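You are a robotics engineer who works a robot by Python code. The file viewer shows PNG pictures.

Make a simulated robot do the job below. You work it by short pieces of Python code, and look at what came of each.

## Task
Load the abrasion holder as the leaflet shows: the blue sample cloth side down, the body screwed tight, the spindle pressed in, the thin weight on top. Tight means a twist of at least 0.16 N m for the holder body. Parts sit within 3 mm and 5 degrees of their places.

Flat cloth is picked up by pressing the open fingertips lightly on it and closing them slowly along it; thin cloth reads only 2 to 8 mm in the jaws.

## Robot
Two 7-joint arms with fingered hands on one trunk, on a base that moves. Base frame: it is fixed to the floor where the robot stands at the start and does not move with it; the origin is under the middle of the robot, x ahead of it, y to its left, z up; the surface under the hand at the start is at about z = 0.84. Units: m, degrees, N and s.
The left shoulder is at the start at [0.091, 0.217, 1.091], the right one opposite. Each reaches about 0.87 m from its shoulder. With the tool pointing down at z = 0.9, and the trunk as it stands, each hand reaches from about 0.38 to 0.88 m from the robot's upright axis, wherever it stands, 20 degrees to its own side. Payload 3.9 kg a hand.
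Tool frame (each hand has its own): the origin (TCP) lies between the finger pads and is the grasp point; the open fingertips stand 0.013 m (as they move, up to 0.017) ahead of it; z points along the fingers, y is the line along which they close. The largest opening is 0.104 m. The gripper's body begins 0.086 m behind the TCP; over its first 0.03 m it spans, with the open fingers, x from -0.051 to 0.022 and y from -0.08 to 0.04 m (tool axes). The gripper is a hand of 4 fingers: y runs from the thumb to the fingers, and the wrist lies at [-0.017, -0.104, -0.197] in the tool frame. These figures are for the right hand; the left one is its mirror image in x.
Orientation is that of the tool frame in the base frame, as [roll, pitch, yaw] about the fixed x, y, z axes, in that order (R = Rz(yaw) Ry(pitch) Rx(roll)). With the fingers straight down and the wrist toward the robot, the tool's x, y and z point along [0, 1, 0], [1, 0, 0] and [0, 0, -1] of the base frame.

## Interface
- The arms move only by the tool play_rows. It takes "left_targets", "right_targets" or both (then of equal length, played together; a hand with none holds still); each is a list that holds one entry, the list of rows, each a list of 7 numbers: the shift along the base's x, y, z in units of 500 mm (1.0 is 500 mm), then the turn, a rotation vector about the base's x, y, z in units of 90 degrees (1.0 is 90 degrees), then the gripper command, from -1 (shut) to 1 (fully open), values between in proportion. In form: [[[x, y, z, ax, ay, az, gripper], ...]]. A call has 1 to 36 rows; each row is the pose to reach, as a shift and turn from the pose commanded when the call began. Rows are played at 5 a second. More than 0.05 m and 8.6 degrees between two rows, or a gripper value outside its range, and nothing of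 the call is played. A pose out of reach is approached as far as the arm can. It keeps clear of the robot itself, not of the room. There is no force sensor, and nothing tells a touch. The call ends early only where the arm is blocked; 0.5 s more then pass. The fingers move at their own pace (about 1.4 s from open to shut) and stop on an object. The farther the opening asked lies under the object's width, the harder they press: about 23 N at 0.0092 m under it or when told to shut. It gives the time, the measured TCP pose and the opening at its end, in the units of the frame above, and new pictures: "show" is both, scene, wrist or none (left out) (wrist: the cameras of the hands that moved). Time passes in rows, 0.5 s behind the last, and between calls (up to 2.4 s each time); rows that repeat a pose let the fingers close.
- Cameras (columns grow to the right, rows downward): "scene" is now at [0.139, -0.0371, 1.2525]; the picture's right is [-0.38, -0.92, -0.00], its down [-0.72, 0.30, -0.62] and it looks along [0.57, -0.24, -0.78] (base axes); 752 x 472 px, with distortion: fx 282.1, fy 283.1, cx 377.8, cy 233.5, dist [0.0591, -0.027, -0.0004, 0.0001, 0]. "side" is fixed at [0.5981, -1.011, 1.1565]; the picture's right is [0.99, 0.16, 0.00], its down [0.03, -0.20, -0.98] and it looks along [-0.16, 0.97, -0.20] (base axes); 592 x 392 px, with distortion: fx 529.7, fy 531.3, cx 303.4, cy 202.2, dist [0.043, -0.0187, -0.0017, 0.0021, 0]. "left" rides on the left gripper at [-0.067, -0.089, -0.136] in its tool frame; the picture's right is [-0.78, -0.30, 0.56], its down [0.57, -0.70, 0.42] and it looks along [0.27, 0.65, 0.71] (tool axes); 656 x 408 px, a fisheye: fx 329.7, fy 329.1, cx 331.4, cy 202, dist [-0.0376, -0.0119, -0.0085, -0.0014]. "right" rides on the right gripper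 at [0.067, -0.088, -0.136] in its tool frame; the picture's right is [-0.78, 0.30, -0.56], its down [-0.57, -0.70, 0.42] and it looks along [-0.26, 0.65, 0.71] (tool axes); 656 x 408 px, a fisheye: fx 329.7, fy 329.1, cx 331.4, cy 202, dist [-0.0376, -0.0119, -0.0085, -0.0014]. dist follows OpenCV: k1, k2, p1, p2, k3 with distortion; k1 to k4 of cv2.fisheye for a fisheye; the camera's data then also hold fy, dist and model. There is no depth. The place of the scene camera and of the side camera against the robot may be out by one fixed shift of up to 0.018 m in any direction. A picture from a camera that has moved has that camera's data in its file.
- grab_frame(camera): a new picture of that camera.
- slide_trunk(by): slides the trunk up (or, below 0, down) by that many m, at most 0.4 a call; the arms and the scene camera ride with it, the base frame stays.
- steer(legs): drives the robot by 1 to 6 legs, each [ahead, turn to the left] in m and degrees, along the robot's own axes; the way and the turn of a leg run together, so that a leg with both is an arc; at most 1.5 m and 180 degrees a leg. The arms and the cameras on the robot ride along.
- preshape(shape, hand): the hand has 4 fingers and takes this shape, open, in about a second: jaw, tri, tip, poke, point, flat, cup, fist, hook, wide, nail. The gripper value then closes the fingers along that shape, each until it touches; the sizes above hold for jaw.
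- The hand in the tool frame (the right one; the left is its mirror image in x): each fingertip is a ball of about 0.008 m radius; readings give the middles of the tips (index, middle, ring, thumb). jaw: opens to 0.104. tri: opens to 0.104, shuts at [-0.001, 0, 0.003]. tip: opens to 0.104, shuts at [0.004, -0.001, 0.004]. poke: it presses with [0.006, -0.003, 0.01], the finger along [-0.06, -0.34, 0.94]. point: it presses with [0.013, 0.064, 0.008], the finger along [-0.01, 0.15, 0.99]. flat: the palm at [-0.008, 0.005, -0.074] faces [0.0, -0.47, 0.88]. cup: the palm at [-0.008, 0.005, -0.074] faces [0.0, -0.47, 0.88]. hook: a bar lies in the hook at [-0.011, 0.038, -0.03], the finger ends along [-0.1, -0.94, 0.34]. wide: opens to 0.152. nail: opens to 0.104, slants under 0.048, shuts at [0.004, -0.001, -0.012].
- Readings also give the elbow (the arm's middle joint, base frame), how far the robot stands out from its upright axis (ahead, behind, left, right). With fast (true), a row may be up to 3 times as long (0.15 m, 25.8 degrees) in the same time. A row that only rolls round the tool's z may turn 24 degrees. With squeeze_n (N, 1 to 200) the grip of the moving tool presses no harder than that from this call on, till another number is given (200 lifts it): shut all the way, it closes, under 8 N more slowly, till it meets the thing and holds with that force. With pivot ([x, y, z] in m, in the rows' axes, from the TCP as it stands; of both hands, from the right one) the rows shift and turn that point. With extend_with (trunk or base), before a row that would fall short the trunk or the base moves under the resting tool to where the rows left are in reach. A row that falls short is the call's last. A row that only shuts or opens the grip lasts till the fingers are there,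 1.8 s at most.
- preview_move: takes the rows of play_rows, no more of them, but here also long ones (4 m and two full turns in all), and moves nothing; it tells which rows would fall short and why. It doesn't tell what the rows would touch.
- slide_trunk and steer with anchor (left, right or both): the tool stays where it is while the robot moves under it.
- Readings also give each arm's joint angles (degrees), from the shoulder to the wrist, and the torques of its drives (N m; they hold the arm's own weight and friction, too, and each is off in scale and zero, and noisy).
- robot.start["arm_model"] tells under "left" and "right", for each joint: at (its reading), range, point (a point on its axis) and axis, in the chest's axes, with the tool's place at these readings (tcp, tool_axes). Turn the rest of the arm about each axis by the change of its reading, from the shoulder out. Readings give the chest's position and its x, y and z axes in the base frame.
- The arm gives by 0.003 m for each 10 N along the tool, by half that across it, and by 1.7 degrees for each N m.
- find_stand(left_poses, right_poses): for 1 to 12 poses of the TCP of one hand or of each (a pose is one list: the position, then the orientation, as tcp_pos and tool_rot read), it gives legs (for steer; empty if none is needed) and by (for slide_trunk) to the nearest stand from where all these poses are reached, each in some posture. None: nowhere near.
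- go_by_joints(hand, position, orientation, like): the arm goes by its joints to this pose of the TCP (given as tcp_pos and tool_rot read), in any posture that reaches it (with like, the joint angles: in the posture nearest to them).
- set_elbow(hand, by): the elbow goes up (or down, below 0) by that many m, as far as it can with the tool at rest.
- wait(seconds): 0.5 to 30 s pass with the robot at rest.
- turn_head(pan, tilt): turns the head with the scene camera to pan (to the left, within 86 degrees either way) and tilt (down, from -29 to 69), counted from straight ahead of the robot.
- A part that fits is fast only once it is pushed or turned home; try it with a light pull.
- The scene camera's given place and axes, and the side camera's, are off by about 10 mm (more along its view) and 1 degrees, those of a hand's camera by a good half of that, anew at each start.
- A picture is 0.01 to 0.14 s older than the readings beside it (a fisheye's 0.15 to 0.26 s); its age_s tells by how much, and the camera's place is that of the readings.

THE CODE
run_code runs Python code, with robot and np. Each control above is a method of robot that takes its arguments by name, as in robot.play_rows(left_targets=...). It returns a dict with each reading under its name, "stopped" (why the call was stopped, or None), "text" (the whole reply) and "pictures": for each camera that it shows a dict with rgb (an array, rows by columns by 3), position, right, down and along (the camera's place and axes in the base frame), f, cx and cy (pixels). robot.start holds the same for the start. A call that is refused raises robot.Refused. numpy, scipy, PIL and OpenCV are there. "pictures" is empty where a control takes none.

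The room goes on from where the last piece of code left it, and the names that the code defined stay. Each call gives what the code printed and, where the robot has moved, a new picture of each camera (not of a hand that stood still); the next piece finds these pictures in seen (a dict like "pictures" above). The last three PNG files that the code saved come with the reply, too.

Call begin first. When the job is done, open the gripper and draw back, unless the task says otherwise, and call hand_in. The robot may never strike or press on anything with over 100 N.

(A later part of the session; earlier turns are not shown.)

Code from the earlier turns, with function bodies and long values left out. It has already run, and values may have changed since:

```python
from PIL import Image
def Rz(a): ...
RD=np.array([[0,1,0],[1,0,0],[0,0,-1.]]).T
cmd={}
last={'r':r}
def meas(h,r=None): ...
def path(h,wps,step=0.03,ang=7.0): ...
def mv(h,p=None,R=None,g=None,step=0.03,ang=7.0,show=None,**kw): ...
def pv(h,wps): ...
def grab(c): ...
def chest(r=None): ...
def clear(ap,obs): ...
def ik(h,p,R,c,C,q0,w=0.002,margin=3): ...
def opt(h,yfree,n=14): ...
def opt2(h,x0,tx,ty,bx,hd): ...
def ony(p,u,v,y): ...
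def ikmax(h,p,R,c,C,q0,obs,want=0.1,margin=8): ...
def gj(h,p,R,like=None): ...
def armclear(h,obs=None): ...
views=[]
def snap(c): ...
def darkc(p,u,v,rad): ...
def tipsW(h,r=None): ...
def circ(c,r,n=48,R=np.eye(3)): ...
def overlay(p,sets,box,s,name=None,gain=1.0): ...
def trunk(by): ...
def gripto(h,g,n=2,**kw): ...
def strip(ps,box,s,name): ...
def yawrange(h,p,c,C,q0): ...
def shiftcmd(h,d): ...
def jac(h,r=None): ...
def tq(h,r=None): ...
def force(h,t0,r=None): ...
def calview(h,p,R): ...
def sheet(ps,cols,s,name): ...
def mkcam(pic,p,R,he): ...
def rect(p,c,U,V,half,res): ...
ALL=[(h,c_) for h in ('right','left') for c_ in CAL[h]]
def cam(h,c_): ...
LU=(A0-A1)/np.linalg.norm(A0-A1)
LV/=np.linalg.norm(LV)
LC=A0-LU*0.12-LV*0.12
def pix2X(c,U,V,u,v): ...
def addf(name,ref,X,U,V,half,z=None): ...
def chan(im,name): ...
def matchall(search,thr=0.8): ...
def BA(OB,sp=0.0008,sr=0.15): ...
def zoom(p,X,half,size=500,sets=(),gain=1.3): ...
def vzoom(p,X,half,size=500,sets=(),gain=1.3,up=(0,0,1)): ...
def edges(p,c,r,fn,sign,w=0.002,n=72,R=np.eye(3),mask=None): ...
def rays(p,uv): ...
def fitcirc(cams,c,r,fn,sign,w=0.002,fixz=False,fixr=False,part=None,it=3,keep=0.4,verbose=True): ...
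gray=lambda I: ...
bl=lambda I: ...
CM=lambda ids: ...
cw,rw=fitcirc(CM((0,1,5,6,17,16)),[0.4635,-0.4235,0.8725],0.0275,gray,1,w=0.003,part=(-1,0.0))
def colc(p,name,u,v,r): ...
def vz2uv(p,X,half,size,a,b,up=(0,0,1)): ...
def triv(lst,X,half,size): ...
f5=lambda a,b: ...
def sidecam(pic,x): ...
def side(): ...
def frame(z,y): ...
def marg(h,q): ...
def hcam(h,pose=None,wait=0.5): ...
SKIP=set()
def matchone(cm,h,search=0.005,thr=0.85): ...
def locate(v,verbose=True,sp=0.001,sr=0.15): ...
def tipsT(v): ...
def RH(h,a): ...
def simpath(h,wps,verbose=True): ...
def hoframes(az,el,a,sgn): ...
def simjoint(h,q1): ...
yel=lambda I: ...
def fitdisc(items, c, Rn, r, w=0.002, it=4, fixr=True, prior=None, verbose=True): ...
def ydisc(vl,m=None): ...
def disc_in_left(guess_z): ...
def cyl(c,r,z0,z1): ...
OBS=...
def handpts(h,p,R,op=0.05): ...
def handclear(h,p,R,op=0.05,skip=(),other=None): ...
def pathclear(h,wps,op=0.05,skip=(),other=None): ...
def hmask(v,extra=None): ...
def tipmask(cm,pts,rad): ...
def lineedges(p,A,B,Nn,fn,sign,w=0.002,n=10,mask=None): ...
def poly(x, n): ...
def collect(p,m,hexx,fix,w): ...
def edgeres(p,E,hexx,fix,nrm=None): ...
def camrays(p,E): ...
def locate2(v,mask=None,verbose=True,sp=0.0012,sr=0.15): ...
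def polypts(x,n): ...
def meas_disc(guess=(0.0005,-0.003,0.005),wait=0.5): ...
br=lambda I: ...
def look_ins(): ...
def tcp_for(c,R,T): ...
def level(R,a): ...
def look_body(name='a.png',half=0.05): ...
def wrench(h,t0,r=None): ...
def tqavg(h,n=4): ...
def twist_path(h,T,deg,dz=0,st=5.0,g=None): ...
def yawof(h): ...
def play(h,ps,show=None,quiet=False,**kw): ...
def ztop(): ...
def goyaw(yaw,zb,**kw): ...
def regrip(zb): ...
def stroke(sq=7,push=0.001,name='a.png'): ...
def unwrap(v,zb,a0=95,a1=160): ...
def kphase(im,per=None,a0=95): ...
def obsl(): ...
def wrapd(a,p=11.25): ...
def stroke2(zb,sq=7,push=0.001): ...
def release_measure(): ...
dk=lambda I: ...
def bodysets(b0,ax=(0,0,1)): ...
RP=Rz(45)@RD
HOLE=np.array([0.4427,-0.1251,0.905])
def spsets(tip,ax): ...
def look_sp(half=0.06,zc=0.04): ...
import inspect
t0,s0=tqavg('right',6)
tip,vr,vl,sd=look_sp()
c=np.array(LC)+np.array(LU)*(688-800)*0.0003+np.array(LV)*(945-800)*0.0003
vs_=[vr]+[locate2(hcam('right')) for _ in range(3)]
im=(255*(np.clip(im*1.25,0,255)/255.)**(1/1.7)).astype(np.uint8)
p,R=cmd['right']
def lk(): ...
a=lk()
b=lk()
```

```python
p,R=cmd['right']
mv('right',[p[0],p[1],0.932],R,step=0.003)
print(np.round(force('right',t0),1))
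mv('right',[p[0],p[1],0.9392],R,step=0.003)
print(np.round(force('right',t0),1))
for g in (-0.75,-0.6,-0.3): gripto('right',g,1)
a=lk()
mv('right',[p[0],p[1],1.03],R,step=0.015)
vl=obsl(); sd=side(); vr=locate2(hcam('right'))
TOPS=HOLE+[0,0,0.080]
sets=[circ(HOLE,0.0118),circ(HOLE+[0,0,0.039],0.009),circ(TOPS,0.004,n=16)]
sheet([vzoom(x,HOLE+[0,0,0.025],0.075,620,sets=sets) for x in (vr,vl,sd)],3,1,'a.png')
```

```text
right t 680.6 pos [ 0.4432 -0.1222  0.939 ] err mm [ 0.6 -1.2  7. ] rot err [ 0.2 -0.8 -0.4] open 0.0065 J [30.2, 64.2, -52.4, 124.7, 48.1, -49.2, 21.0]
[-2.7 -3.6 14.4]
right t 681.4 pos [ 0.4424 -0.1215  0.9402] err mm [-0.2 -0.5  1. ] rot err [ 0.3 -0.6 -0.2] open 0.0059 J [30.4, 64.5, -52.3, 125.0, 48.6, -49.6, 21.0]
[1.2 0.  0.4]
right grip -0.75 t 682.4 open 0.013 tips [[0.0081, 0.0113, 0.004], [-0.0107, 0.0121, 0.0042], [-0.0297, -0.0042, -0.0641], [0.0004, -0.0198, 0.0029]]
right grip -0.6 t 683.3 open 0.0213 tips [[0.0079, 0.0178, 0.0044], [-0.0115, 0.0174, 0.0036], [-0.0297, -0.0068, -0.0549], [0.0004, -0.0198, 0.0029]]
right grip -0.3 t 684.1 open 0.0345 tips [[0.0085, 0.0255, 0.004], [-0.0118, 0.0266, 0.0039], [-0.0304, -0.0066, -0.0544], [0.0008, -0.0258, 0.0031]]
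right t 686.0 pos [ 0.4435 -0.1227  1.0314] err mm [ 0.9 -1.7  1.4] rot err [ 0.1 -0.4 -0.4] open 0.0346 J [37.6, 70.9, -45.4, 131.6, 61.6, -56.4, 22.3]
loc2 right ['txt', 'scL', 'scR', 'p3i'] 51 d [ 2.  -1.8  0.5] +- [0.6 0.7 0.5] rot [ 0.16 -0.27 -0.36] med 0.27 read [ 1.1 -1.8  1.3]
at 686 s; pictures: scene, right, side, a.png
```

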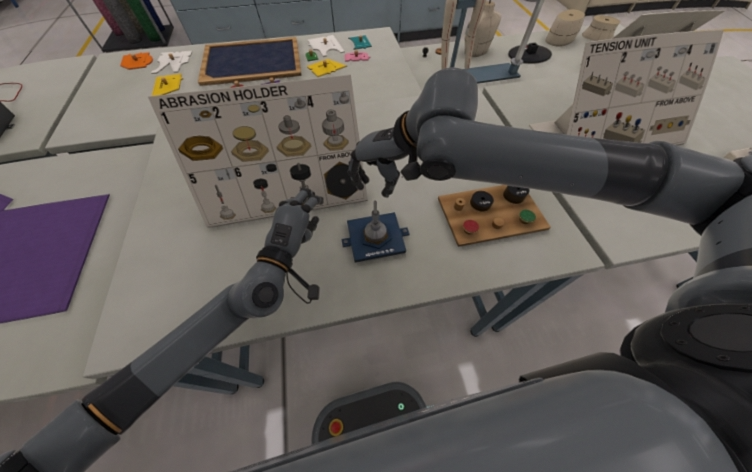

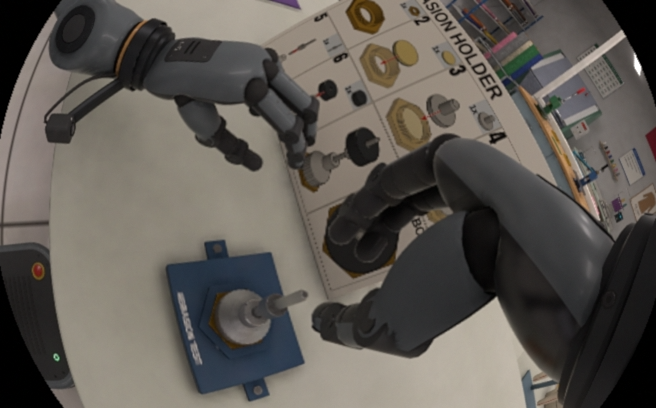

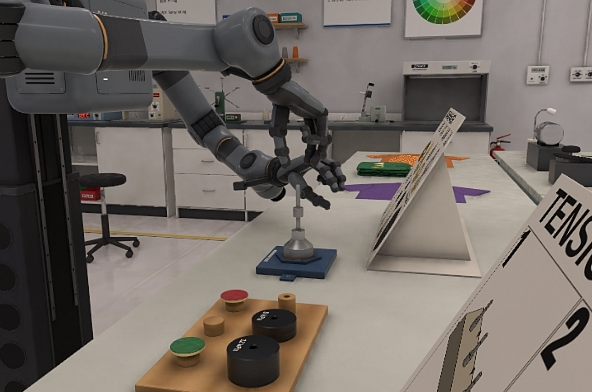

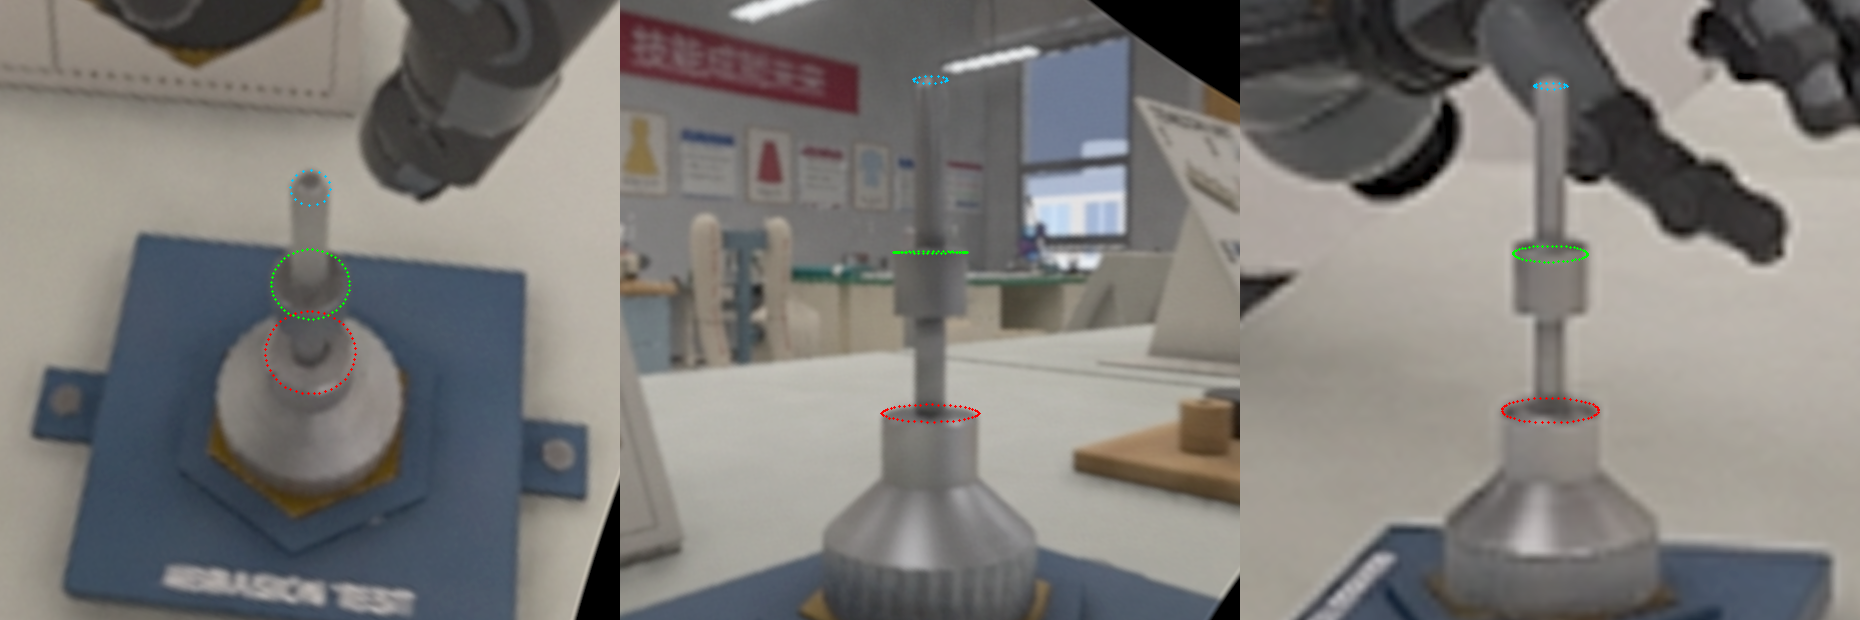

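```python
print({k:(np.shape(v),np.round(np.mean(v,0),3)) for k,v in OBS.items()} if isinstance(OBS,dict) else OBS)
print(SKIP, cw, rw)
```

```text
{'spindle': ((192, 3), array([ 0.468, -0.362,  0.9  ])), 'w9': ((48, 3), array([ 0.464, -0.424,  0.861])), 'w12': ((48, 3), array([ 0.464, -0.523,  0.867])), 'red': ((48, 3), array([ 0.393, -0.358,  0.866])), 'green': ((48, 3), array([ 0.383, -0.507,  0.866])), 'nut': ((48, 3), array([ 0.443, -0.125,  0.859])), 'leaflet': ((1008, 3), array([0.646, 0.07 , 0.979]))}
{'blue'} [ 0.4637 -0.4244  0.8708] 0.0278383750710279
at 686 s; pictures: none, as the robot has not moved
```

```python
del OBS['spindle']
OBS['stand']=cyl((0.4677,-0.362),0.011,0.851,0.877)
OBS['peg']=cyl((0.389,-0.432),0.012,0.851,0.869)
OBS['holder']=np.vstack([cyl(HOLE,0.027,0.866,0.885),cyl(HOLE,0.012,0.885,0.945),cyl(HOLE,0.004,0.945,0.987)])
W9=np.array([0.4637,-0.4244,0.871])
for y in (0,10,20,30,45):
    R=Rz(y)@RD
    pg=np.array([W9[0],W9[1],0.8665])-R@np.array([0,-0.002,0])
    print(y,handclear('right',pg,R,0.076,skip=('w9',)))
    simpath('right',[([0.4426,-0.2,1.04],RP,None),(pg+[0,0,0.1],R,None),(pg,R,None),(pg+[0,0,0.15],R,None),([0.4426,-0.121,1.01],RP,None)])
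```

```text
0 {'w12': 0.032, 'red': 0.04, 'green': 0.058, 'stand': 0.048, 'peg': 0.006, 'table': 0.012}
right [ 166.   18.   25.  119.  157. -114.  158.] min margin 1 end 1 err 0.1823 leaflet -0.046 low z 0.89 elb [ 0.72 -0.12  1.22]
10 {'w12': 0.037, 'red': 0.049, 'green': 0.05, 'stand': 0.041, 'peg': 0.005, 'table': 0.012}
right [ 166.   18.   25.  119.  157. -114.  158.] min margin 1 end 1 err 0.1664 leaflet -0.051 low z 0.89 elb [ 0.72 -0.12  1.22]
20 {'w12': 0.038, 'red': 0.056, 'green': 0.043, 'stand': 0.033, 'peg': 0.009, 'table': 0.012}
right [ 166.   18.   25.  119.  157. -114.  158.] min margin 1 end 1 err 0.1352 leaflet -0.046 low z 0.89 elb [ 0.72 -0.12  1.22]
30 {'w12': 0.041, 'green': 0.038, 'stand': 0.024, 'peg': 0.014, 'table': 0.012}
right [ 166.   18.   25.  119.  157. -114.  158.] min margin 1 end 1 err 0.1099 leaflet -0.046 low z 0.89 elb [ 0.72 -0.12  1.22]
45 {'w12': 0.033, 'green': 0.035, 'stand': 0.012, 'peg': 0.026, 'table': 0.012}
right [ 166.   18.   25.  119.  157. -114.  158.] min margin 1 end 1 err 0.0794 leaflet -0.046 low z 0.89 elb [ 0.72 -0.12  1.22]
at 686 s; pictures: none, as the robot has not moved
```

```python
c,C=chest(last['r'])
print(c,C)
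RW=Rz(35)@RD
pg=np.array([W9[0],W9[1],0.8665])-RW@np.array([0,-0.002,0])
wps=[([0.4426,-0.14,1.045],RP,0.45),([0.45,-0.25,1.04],RW,0.45),(pg+[0,0,0.09],RW,0.45)]
simpath('right',wps); simpath('right',wps+[(pg,RW,None)]); simpath('right',wps+[(pg,RW,None),(pg+[0,0,0.15],RW,None),([0.4426,-0.121,1.01],RP,None)])
oth=handpts('left',*cmd['left'],0.03)
pathclear('right',wps,0.076,other=oth); print(pv('right',wps))
```

```text
[-0.0606  0.0046  1.2719] [[ 0.9999  0.0154  0.0001]
 [-0.0154  0.9999  0.    ]
 [-0.0001  0.      1.    ]]
right [ 16.  91. -33. 103. 105. -38. -28.] min margin 12 end 41 err 0.0 leaflet 0.124 low z 0.941 elb [ 0.06 -0.51  1.27]
right [ 16.  80. -39.  95.  98. -34. -32.] min margin 12 end 49 err 0.0 leaflet 0.124 low z 0.852 elb [ 0.07 -0.5   1.22]
right [ 35.  69. -46. 130.  59. -56.  21.] min margin 12 end 14 err 0.0 leaflet 0.109 low z 0.995 elb [ 0.14 -0.47  1.2 ]
right path clearance {'holder': 0.048, 'other': 0.058}
every row is in reach
right fingertips at the last pose, as now bent (base frame): [[0.481, -0.402, 0.952], [0.493, -0.419, 0.952], [0.476, -0.453, 1.01], [0.444, -0.439, 0.953]]
{'stopped': None, 'text': 'every row is in reach\nright fingertips at the last pose, as now bent (base frame): [[0.481, -0.402, 0.952], [0.493, -0.419, 0.952], [0.476, -0.453, 1.01], [0.444, -0.439, 0.953]]', 'every row is in reach': '', 'right fingertips at the last pose, as now bent (base frame)': [[0.481, -0.402, 0.952], [0.493, -0.419, 0.952], [0.476, -0.453, 1.01], [0.444, -0.439, 0.953]], 'pictures': {}}
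at 686 s; pictures: scene, side
```

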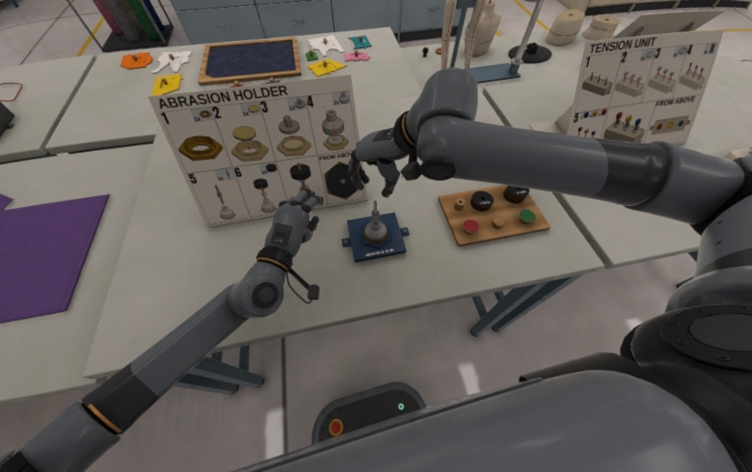

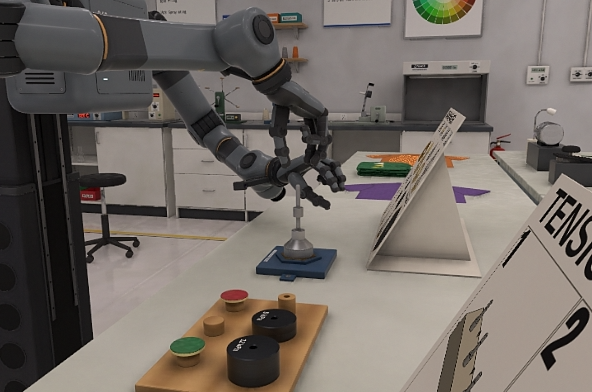

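```python
play('right',path('right',wps+[(pg+[0,0,0.05],RW,0.45)],0.03,7))
def wsets(cw_,Rn=np.eye(3)):
    ax=Rn[:,2]
    return [circ(cw_,0.028,R=Rn),circ(cw_-ax*0.0195,0.028,R=Rn),circ(cw_,0.0045,n=16,R=Rn)]
vr=locate2(hcam('right')); sd=side()
sheet([vzoom(x,W9+[0,0,0.02],0.08,800,sets=wsets(W9)+[tipsT(vr)]) for x in (vr,sd)],2,1,'a.png')
print(last['r']['right_fingertips'])
```

```text
right t 689.6 pos [ 0.4675 -0.4254  0.9169] err mm [ 2.2 -2.1  0.4] rot err [ 0.1 -0.  -0.2] open 0.0755 J [16.4, 86.4, -36.1, 100.2, 102.0, -36.1, -29.7]
loc2 right ['t9', 'red'] 19 d [ 1.6 -1.2  0.6] +- [0.3 0.2 0.6] rot [ 0.35 -0.01 -0.12] med 0.31 read [ 2.1 -1.9  0.8]
[[0.011, 0.0455, 0.0039], [-0.0103, 0.0446, 0.0038], [-0.0304, -0.0066, -0.0544], [-0.0004, -0.0464, 0.0024]]
at 690 s; pictures: scene, right, side, a.png
```

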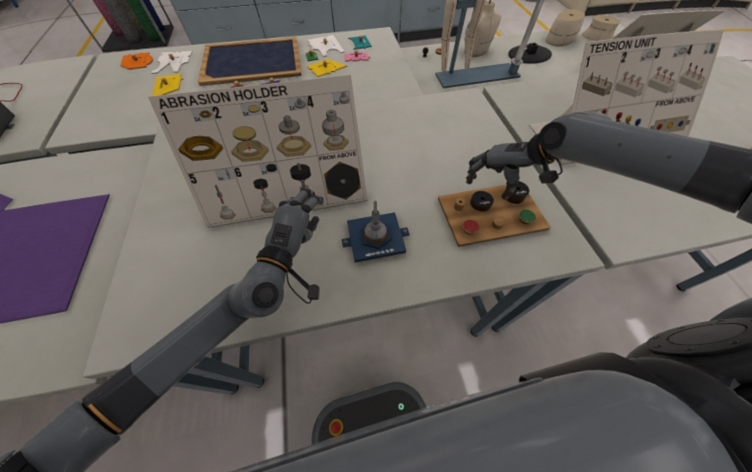

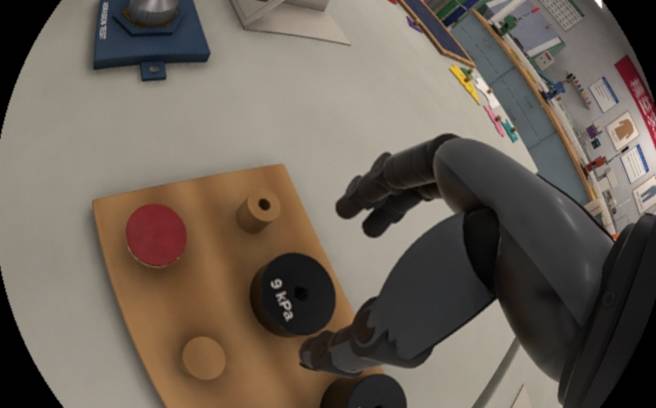

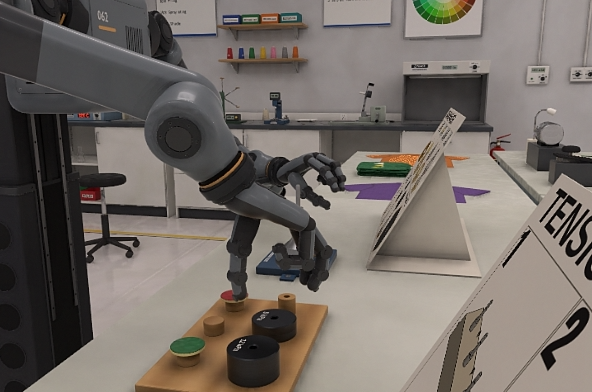

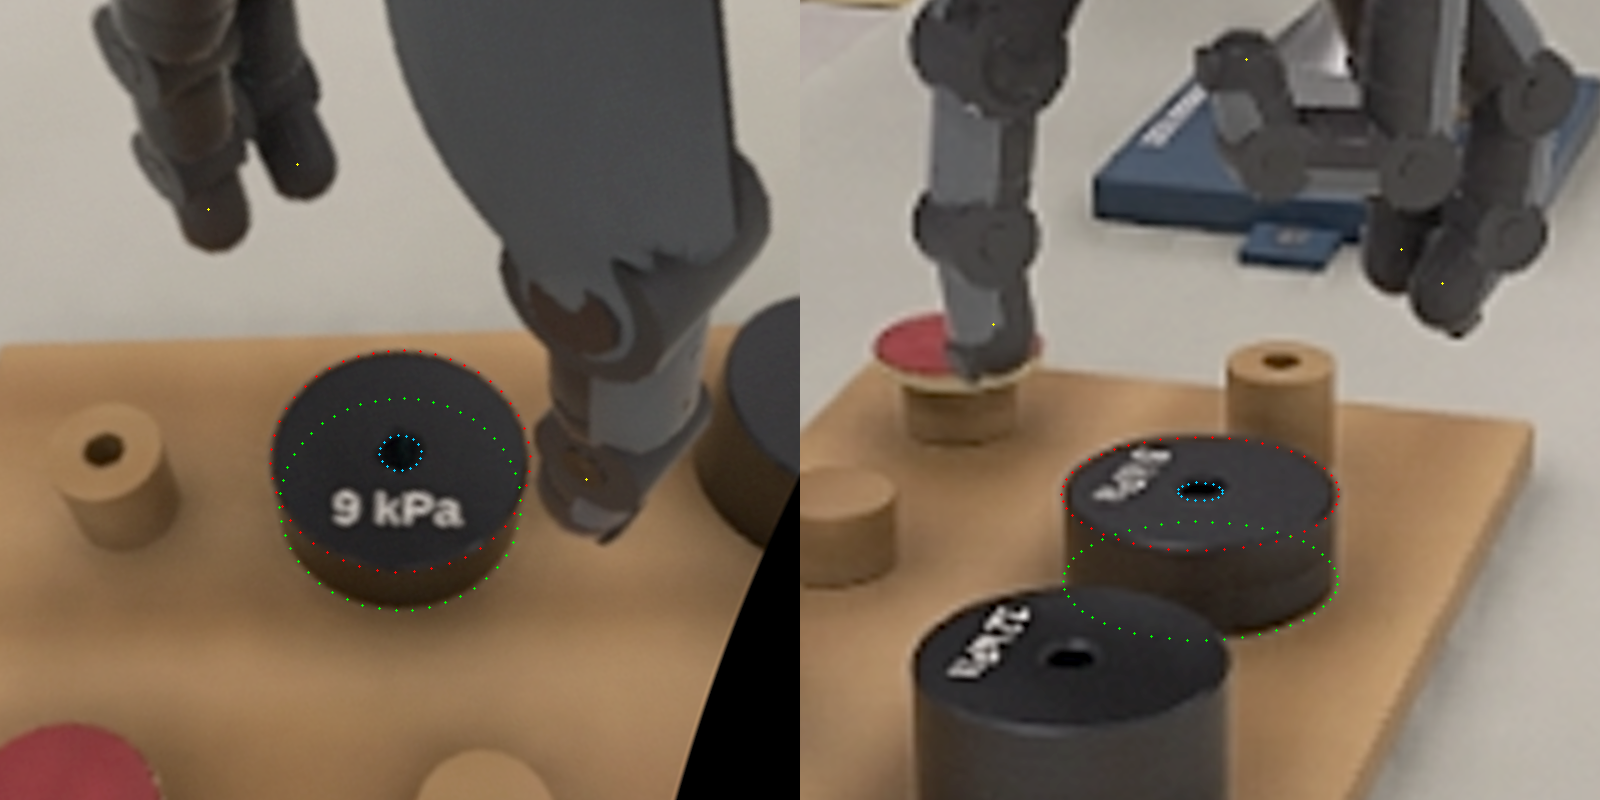

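```python
pg2=pg+np.array([-0.0016,0.0012,0.0010])
mv('right',pg2+[0,0,0.02],RW,step=0.015,quiet=True)
mv('right',pg2,RW,step=0.008)
vr=locate2(hcam('right')); sd=side()
p,R=vr['tool']; print('W in tool',(R.T@(W9-p)*1000).round(1), tipsT(vr).round(4))
sheet([vzoom(x,W9+[0,0,0.0],0.07,800,sets=wsets(W9)+[tipsT(vr)]) for x in (vr,sd)],2,1,'a.png')
```

```text
right t 691.9 pos [ 0.462  -0.4233  0.8683] err mm [-1.7 -1.2  0.8] rot err [ 0.1 -0.1 -0.3] open 0.0755 J [15.6, 80.5, -38.7, 96.1, 98.4, -33.6, -31.8]
loc2 right ['t9', 'red'] 2 d [-0.7 -1.2 -0.5] +- [0.2 0.2 0.3] rot [ 0.1  -0.02 -0.44] med 0.32 read [-1.7 -1.3  0.4]
W in tool [-1.3 -0.1 -4. ] [[ 0.4943 -0.3884  0.8632]
 [ 0.5056 -0.4064  0.8633]
 [ 0.4749 -0.4521  0.9214]
 [ 0.4251 -0.4499  0.8646]]
at 692 s; pictures: scene, right, side, a.png
```

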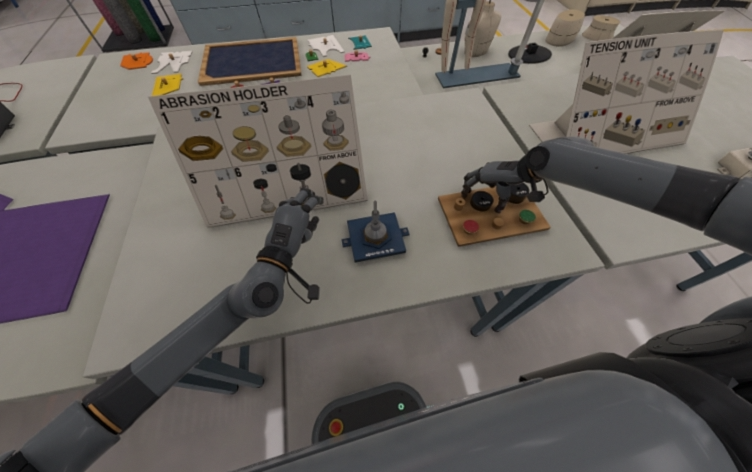

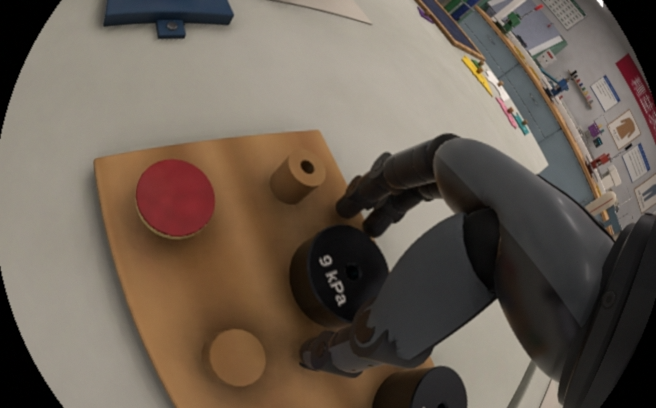

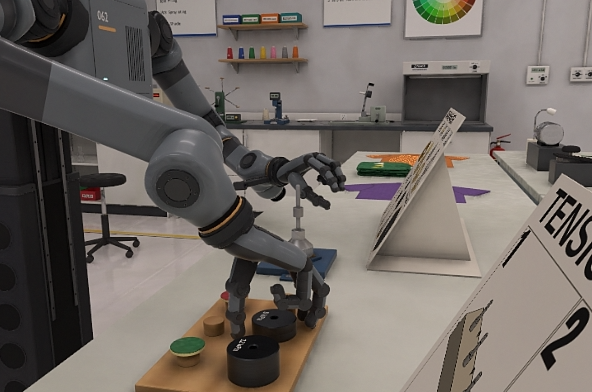

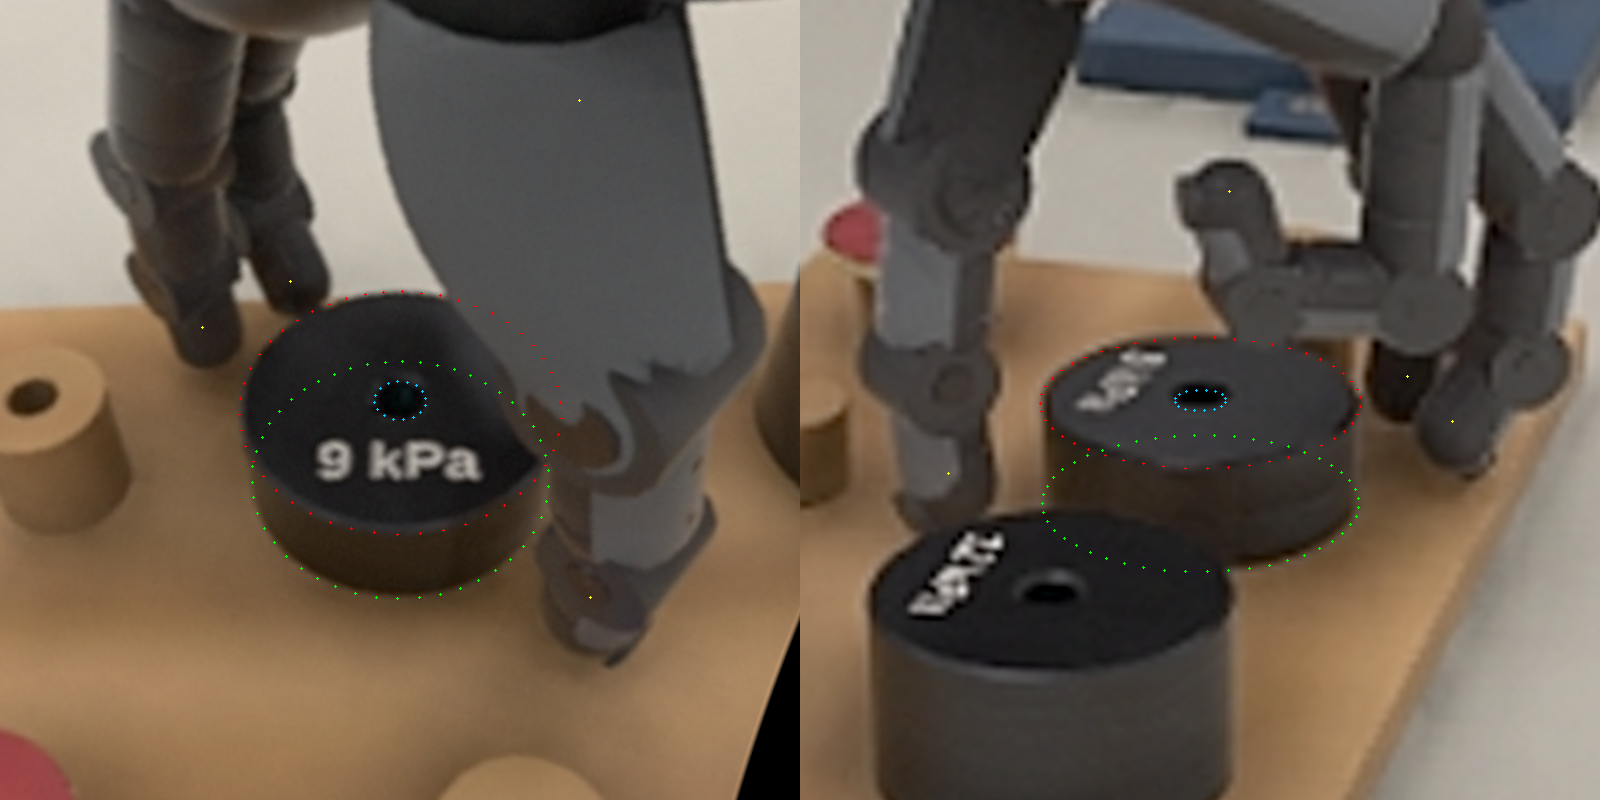

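```python
mv('right',pg2+RW@np.array([-0.0011,0.0008,-0.0006]),RW,quiet=True)
gripto('right',0.15,1,squeeze_n=10)
gripto('right',-1,2,squeeze_n=10)
gripto('right',-1,2,squeeze_n=25)
SKIP.add('t9')
vg=locate2(hcam('right')); sdg=side(); tw0,_=tqavg('right',3)
p,R=cmd['right']
mv('right',p+[0,0,0.015],RW,step=0.005)
print('force',force('right',tw0).round(1), last['r']['right_fingertips'])
vr=locate2(hcam('right')); sd=side()
W1=W9+vr['tool'][0]-vg['tool'][0]
sheet([vzoom(x,W9,0.06,700,sets=wsets(W9)+[tipsT(vg)]) for x in (vg,sdg)]+[vzoom(x,W1,0.06,700,sets=wsets(W1)+[tipsT(vr)]) for x in (vr,sd)],2,1,'a.png')
```

```text
right grip 0.15 t 694.0 open 0.0603 tips [[0.0104, 0.0382, 0.0043], [-0.0109, 0.0376, 0.004], [-0.0304, -0.0066, -0.0544], [-0.0001, -0.0388, 0.0038]]
right grip -1 t 695.7 open 0.0472 tips [[0.0096, 0.0322, 0.0043], [-0.0107, 0.03, 0.0043], [-0.0292, -0.006, -0.0605], [0.0002, -0.0333, 0.003]]
right grip -1 t 696.5 open 0.0439 tips [[0.0099, 0.0309, 0.0042], [-0.0107, 0.03, 0.0043], [-0.0304, -0.0038, -0.0643], [-0.0008, -0.0333, 0.003]]
loc2 right ['red'] 2 d [-0.9 -1.2  0.4] +- [0.4 0.4 1. ] rot [ 0.09 -0.04 -0.06] med 0.35 read [-0.8 -1.1 -1. ]
right t 699.0 pos [ 0.465  -0.4235  0.8823] err mm [-0.  -1.  -0.8] rot err [ 0.1 -0.1 -0.2] open 0.0429 J [15.7, 82.2, -37.6, 97.5, 99.0, -34.5, -30.9]
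force [ 1.5  1.  -3.8] [[0.0099, 0.0309, 0.0042], [-0.0107, 0.03, 0.0043], [-0.0304, -0.0038, -0.0643], [-0.0008, -0.0332, 0.003]]
loc2 right ['red'] 6 d [ 0.1 -1.7  1. ] +- [0.4 0.4 1.4] rot [ 0.13 -0.04 -0.12] med 0.25 read [-0.  -1.2 -1. ]
at 699 s; pictures: scene, right, side, a.png
```

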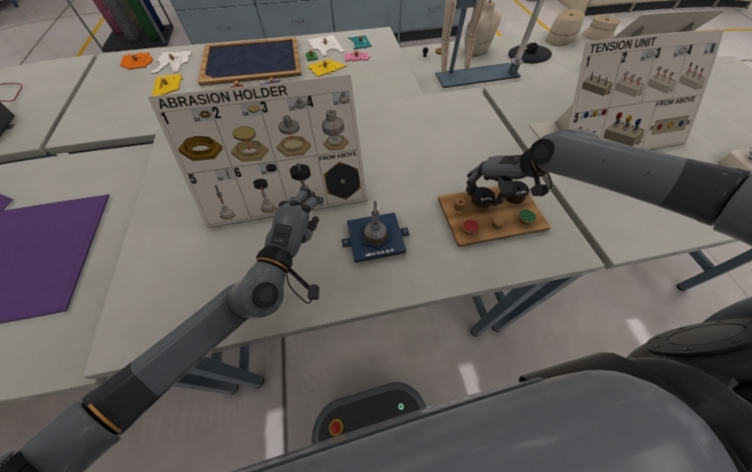

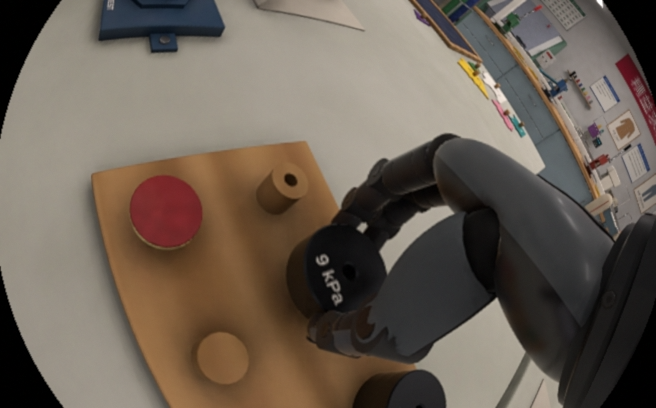

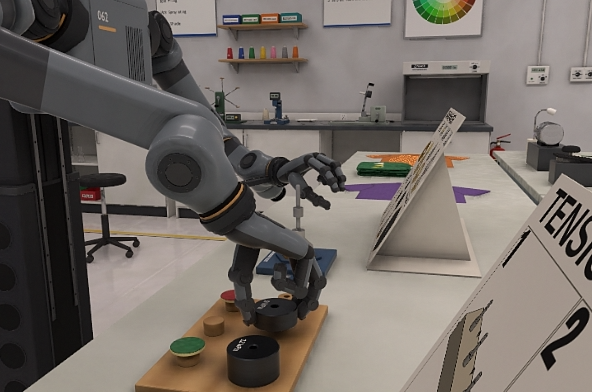

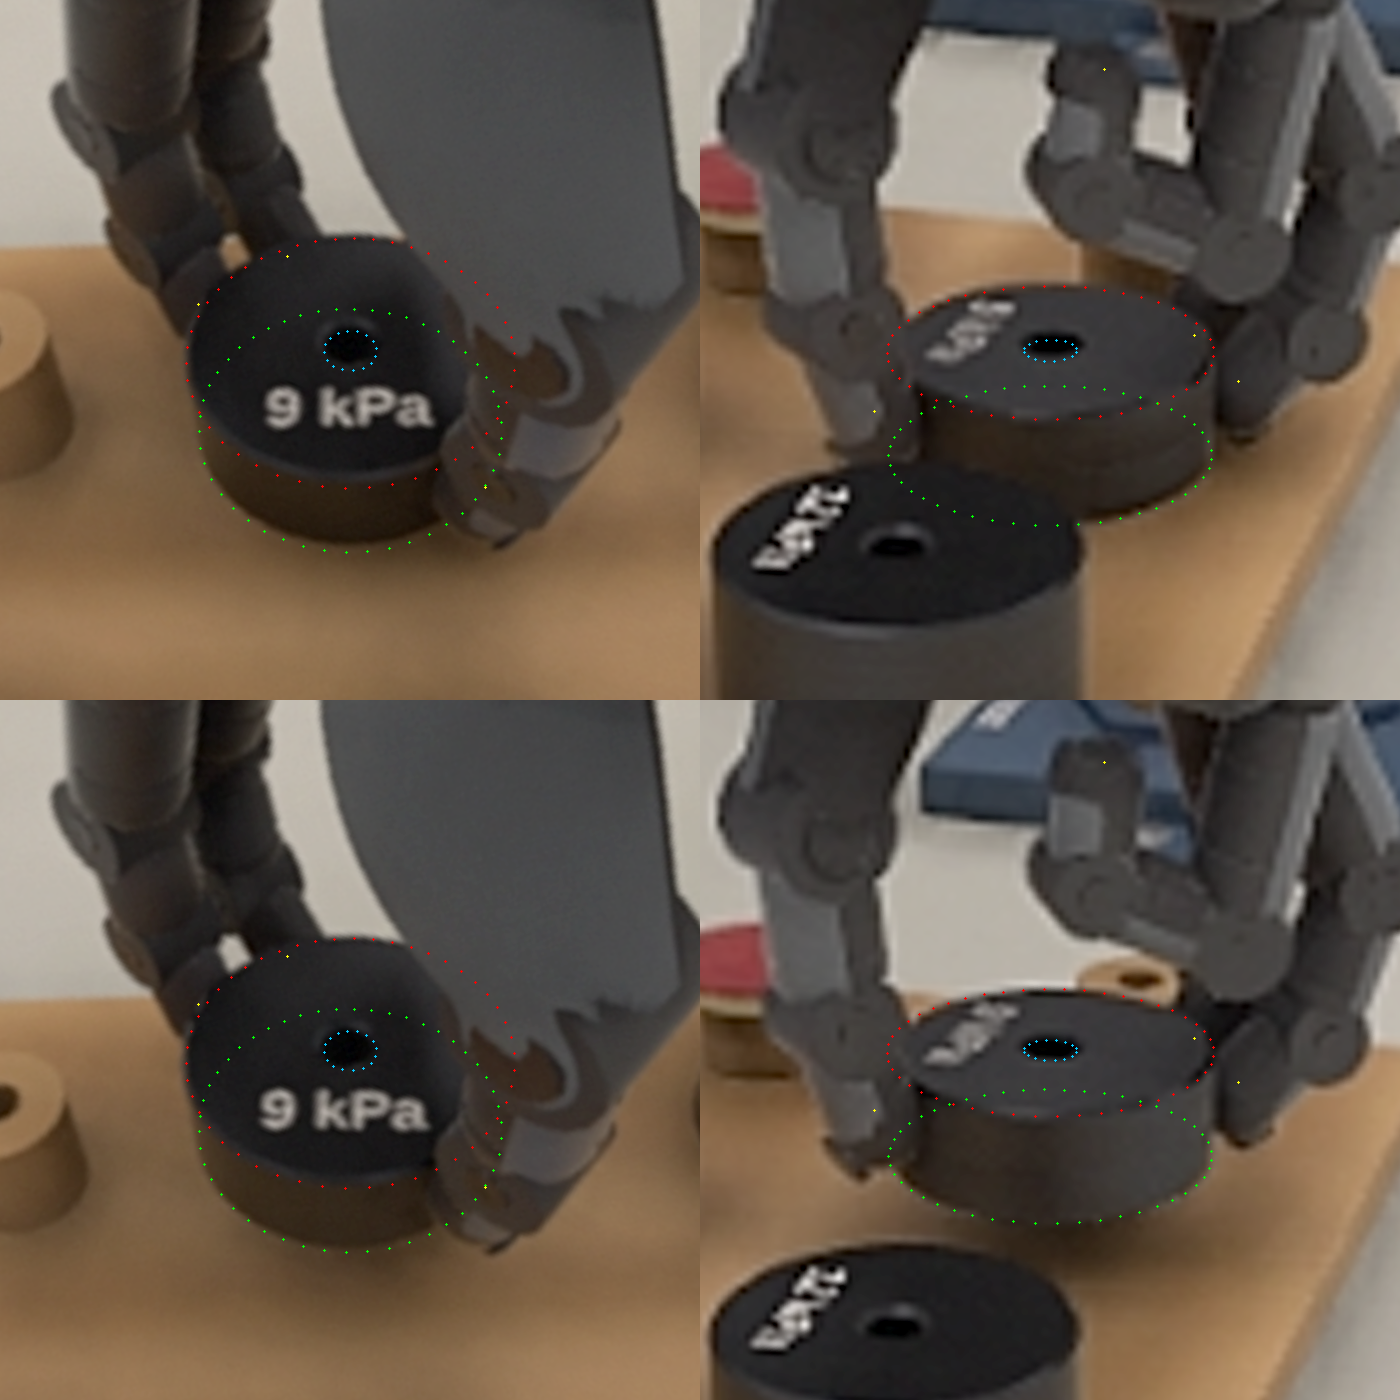

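```python
p,R=vr['tool']; WT=R.T@(W1+np.array([-0.0003,0.0002,0])-p); WA=np.array([0,0,-1.0]); print('WT',(WT*1000).round(1))
TOPS=HOLE+np.array([0,0,0.081])
ph=tcp_for(TOPS+[0,0,0.0195+0.022],RP,WT)+np.array([-0.001,0.0015,0])
p0=cmd['right'][0]
wps=[([p0[0],p0[1],0.98],RW,None),([0.455,-0.33,ph[2]+0.005],RW,None),([ph[0],-0.2,ph[2]+0.005],RP,None),(ph,RP,None)]
simpath('right',wps); pathclear('right',wps,0.05,skip=('w9',),other=oth)
play('right',path('right',wps,0.018,5))
def look_w(half=0.05,size=620):
    vr=locate2(hcam('right')); vl=obsl(); sd=side(); p,R=vr['tool']; top=p+R@WT; ax=R@WA; bot=top-ax*0.0195
    print('bottom-spindle top',((bot-TOPS)*1000).round(1),'axis',ax.round(3))
    Rn=frame(ax,[0,1,0]); sets=wsets(top,Rn)+[circ(TOPS,0.004,n=16),circ(HOLE+[0,0,0.0395],0.009)]
    sheet([vzoom(x,(bot+top)/2,half,size,sets=sets,gain=1.6) for x in (vr,vl,sd)]+[vzoom(x,HOLE+[0,0,0.06],0.075,size,gain=1.6) for x in (vr,vl,sd)],3,1,'a.png'); return top,vr,vl,sd
top,vr,vl,sd=look_w()
```

```text
WT [ 0.  -0.9 -2.5]
right [ 36.  70. -45. 131.  62. -57.  21.] min margin 13 end 13 err 0.0 leaflet 0.121 low z 1.01 elb [ 0.14 -0.47  1.21]
right path clearance {'w12': 0.047, 'green': 0.058, 'stand': 0.021, 'peg': 0.034, 'table': 0.042, 'holder': 0.028, 'other': 0.055}
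right t 704.8 pos [ 0.4416 -0.1255  1.0259] err mm [-0.8 -2.5  0.9] rot err [ 0.  -0.  -0.4] open 0.0427 J [36.2, 70.5, -44.5, 131.6, 61.5, -56.9, 21.6]
loc2 right ['txt', 'scL', 'scR', 'p3i', 'fin'] 53 d [-0.2 -2.8  0.1] +- [0.4 0.6 0.4] rot [ 0.19 -0.06 -0.2 ] med 0.33 read [-1.1 -2.9  0.8]
bottom-spindle top [-1.2 -1.3 22.1] axis [-0.001 -0.003  1.   ]
at 705 s; pictures: scene, right, side, a.png
```

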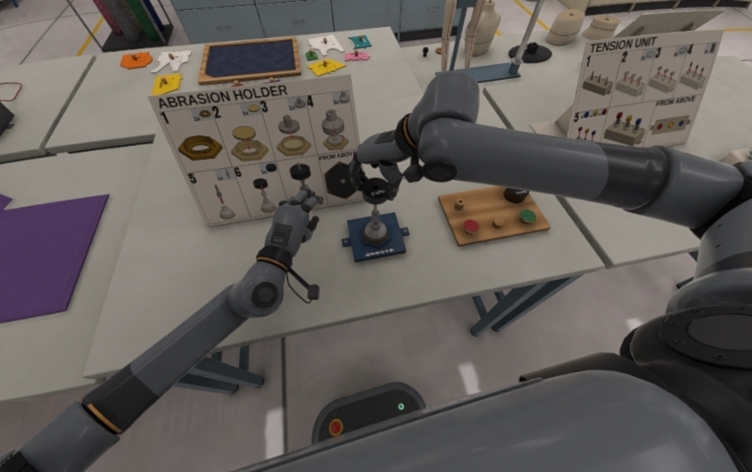

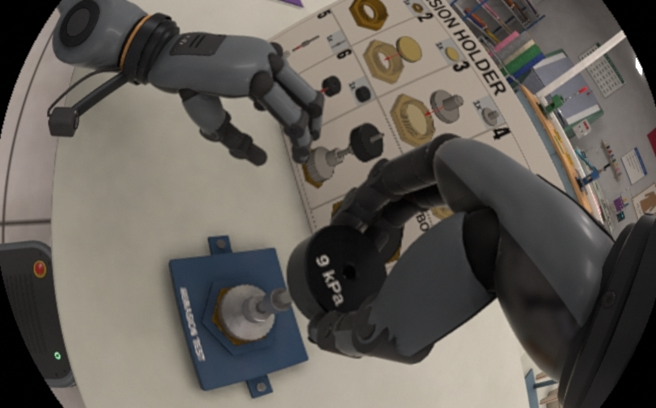

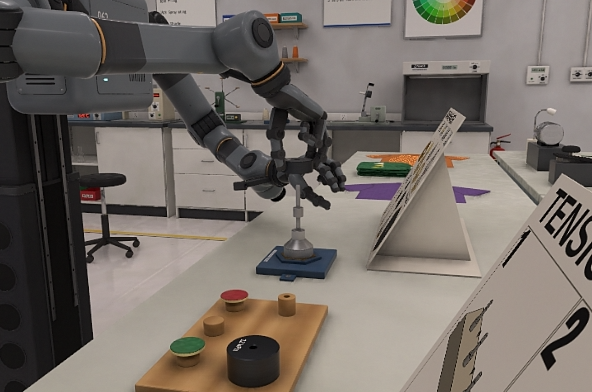

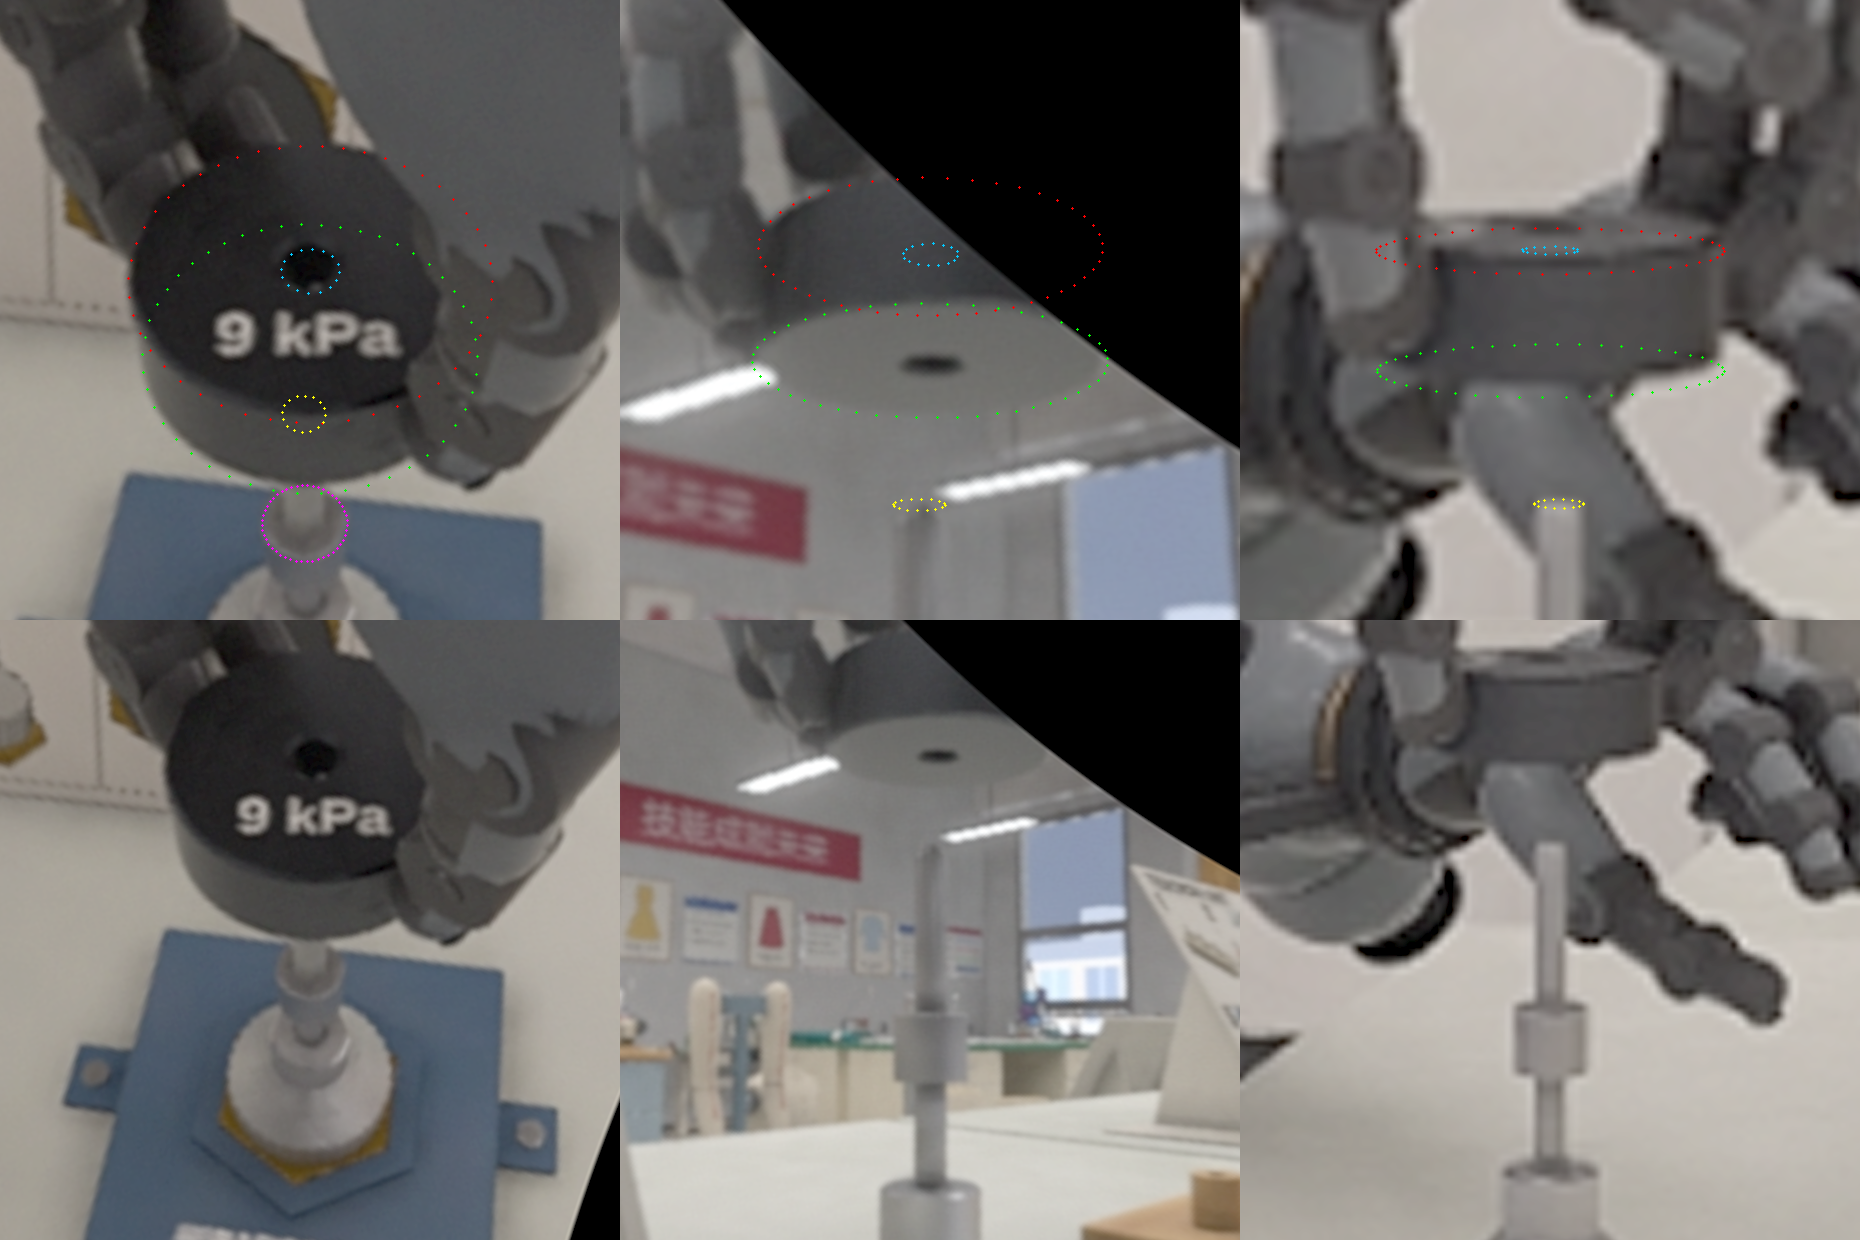

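```python
p,R=cmd['right']
mv('right',p+np.array([0.0012,0.0014,-0.018]),R,step=0.006)
tw0,_=tqavg('right',4)
top,vr,vl,sd=look_w(0.035)
```

```text
right t 706.6 pos [ 0.4423 -0.1227  1.0068] err mm [-1.3 -1.1 -0.2] rot err [ 0.1  0.1 -0.3] open 0.0427 J [35.0, 68.7, -46.3, 130.2, 58.5, -55.7, 21.5]
loc2 right ['txt', 'scL', 'scR', 'p3i', 'fin'] 41 d [-0.  -0.7 -0. ] +- [0.3 0.4 0.4] rot [ 0.11 -0.05 -0.24] med 0.25 read [-1.3 -1.1  0.1]
bottom-spindle top [0.2 2.2 4. ] axis [-0.001 -0.002  1.   ]
at 709 s; pictures: scene, right, side, a.png
```

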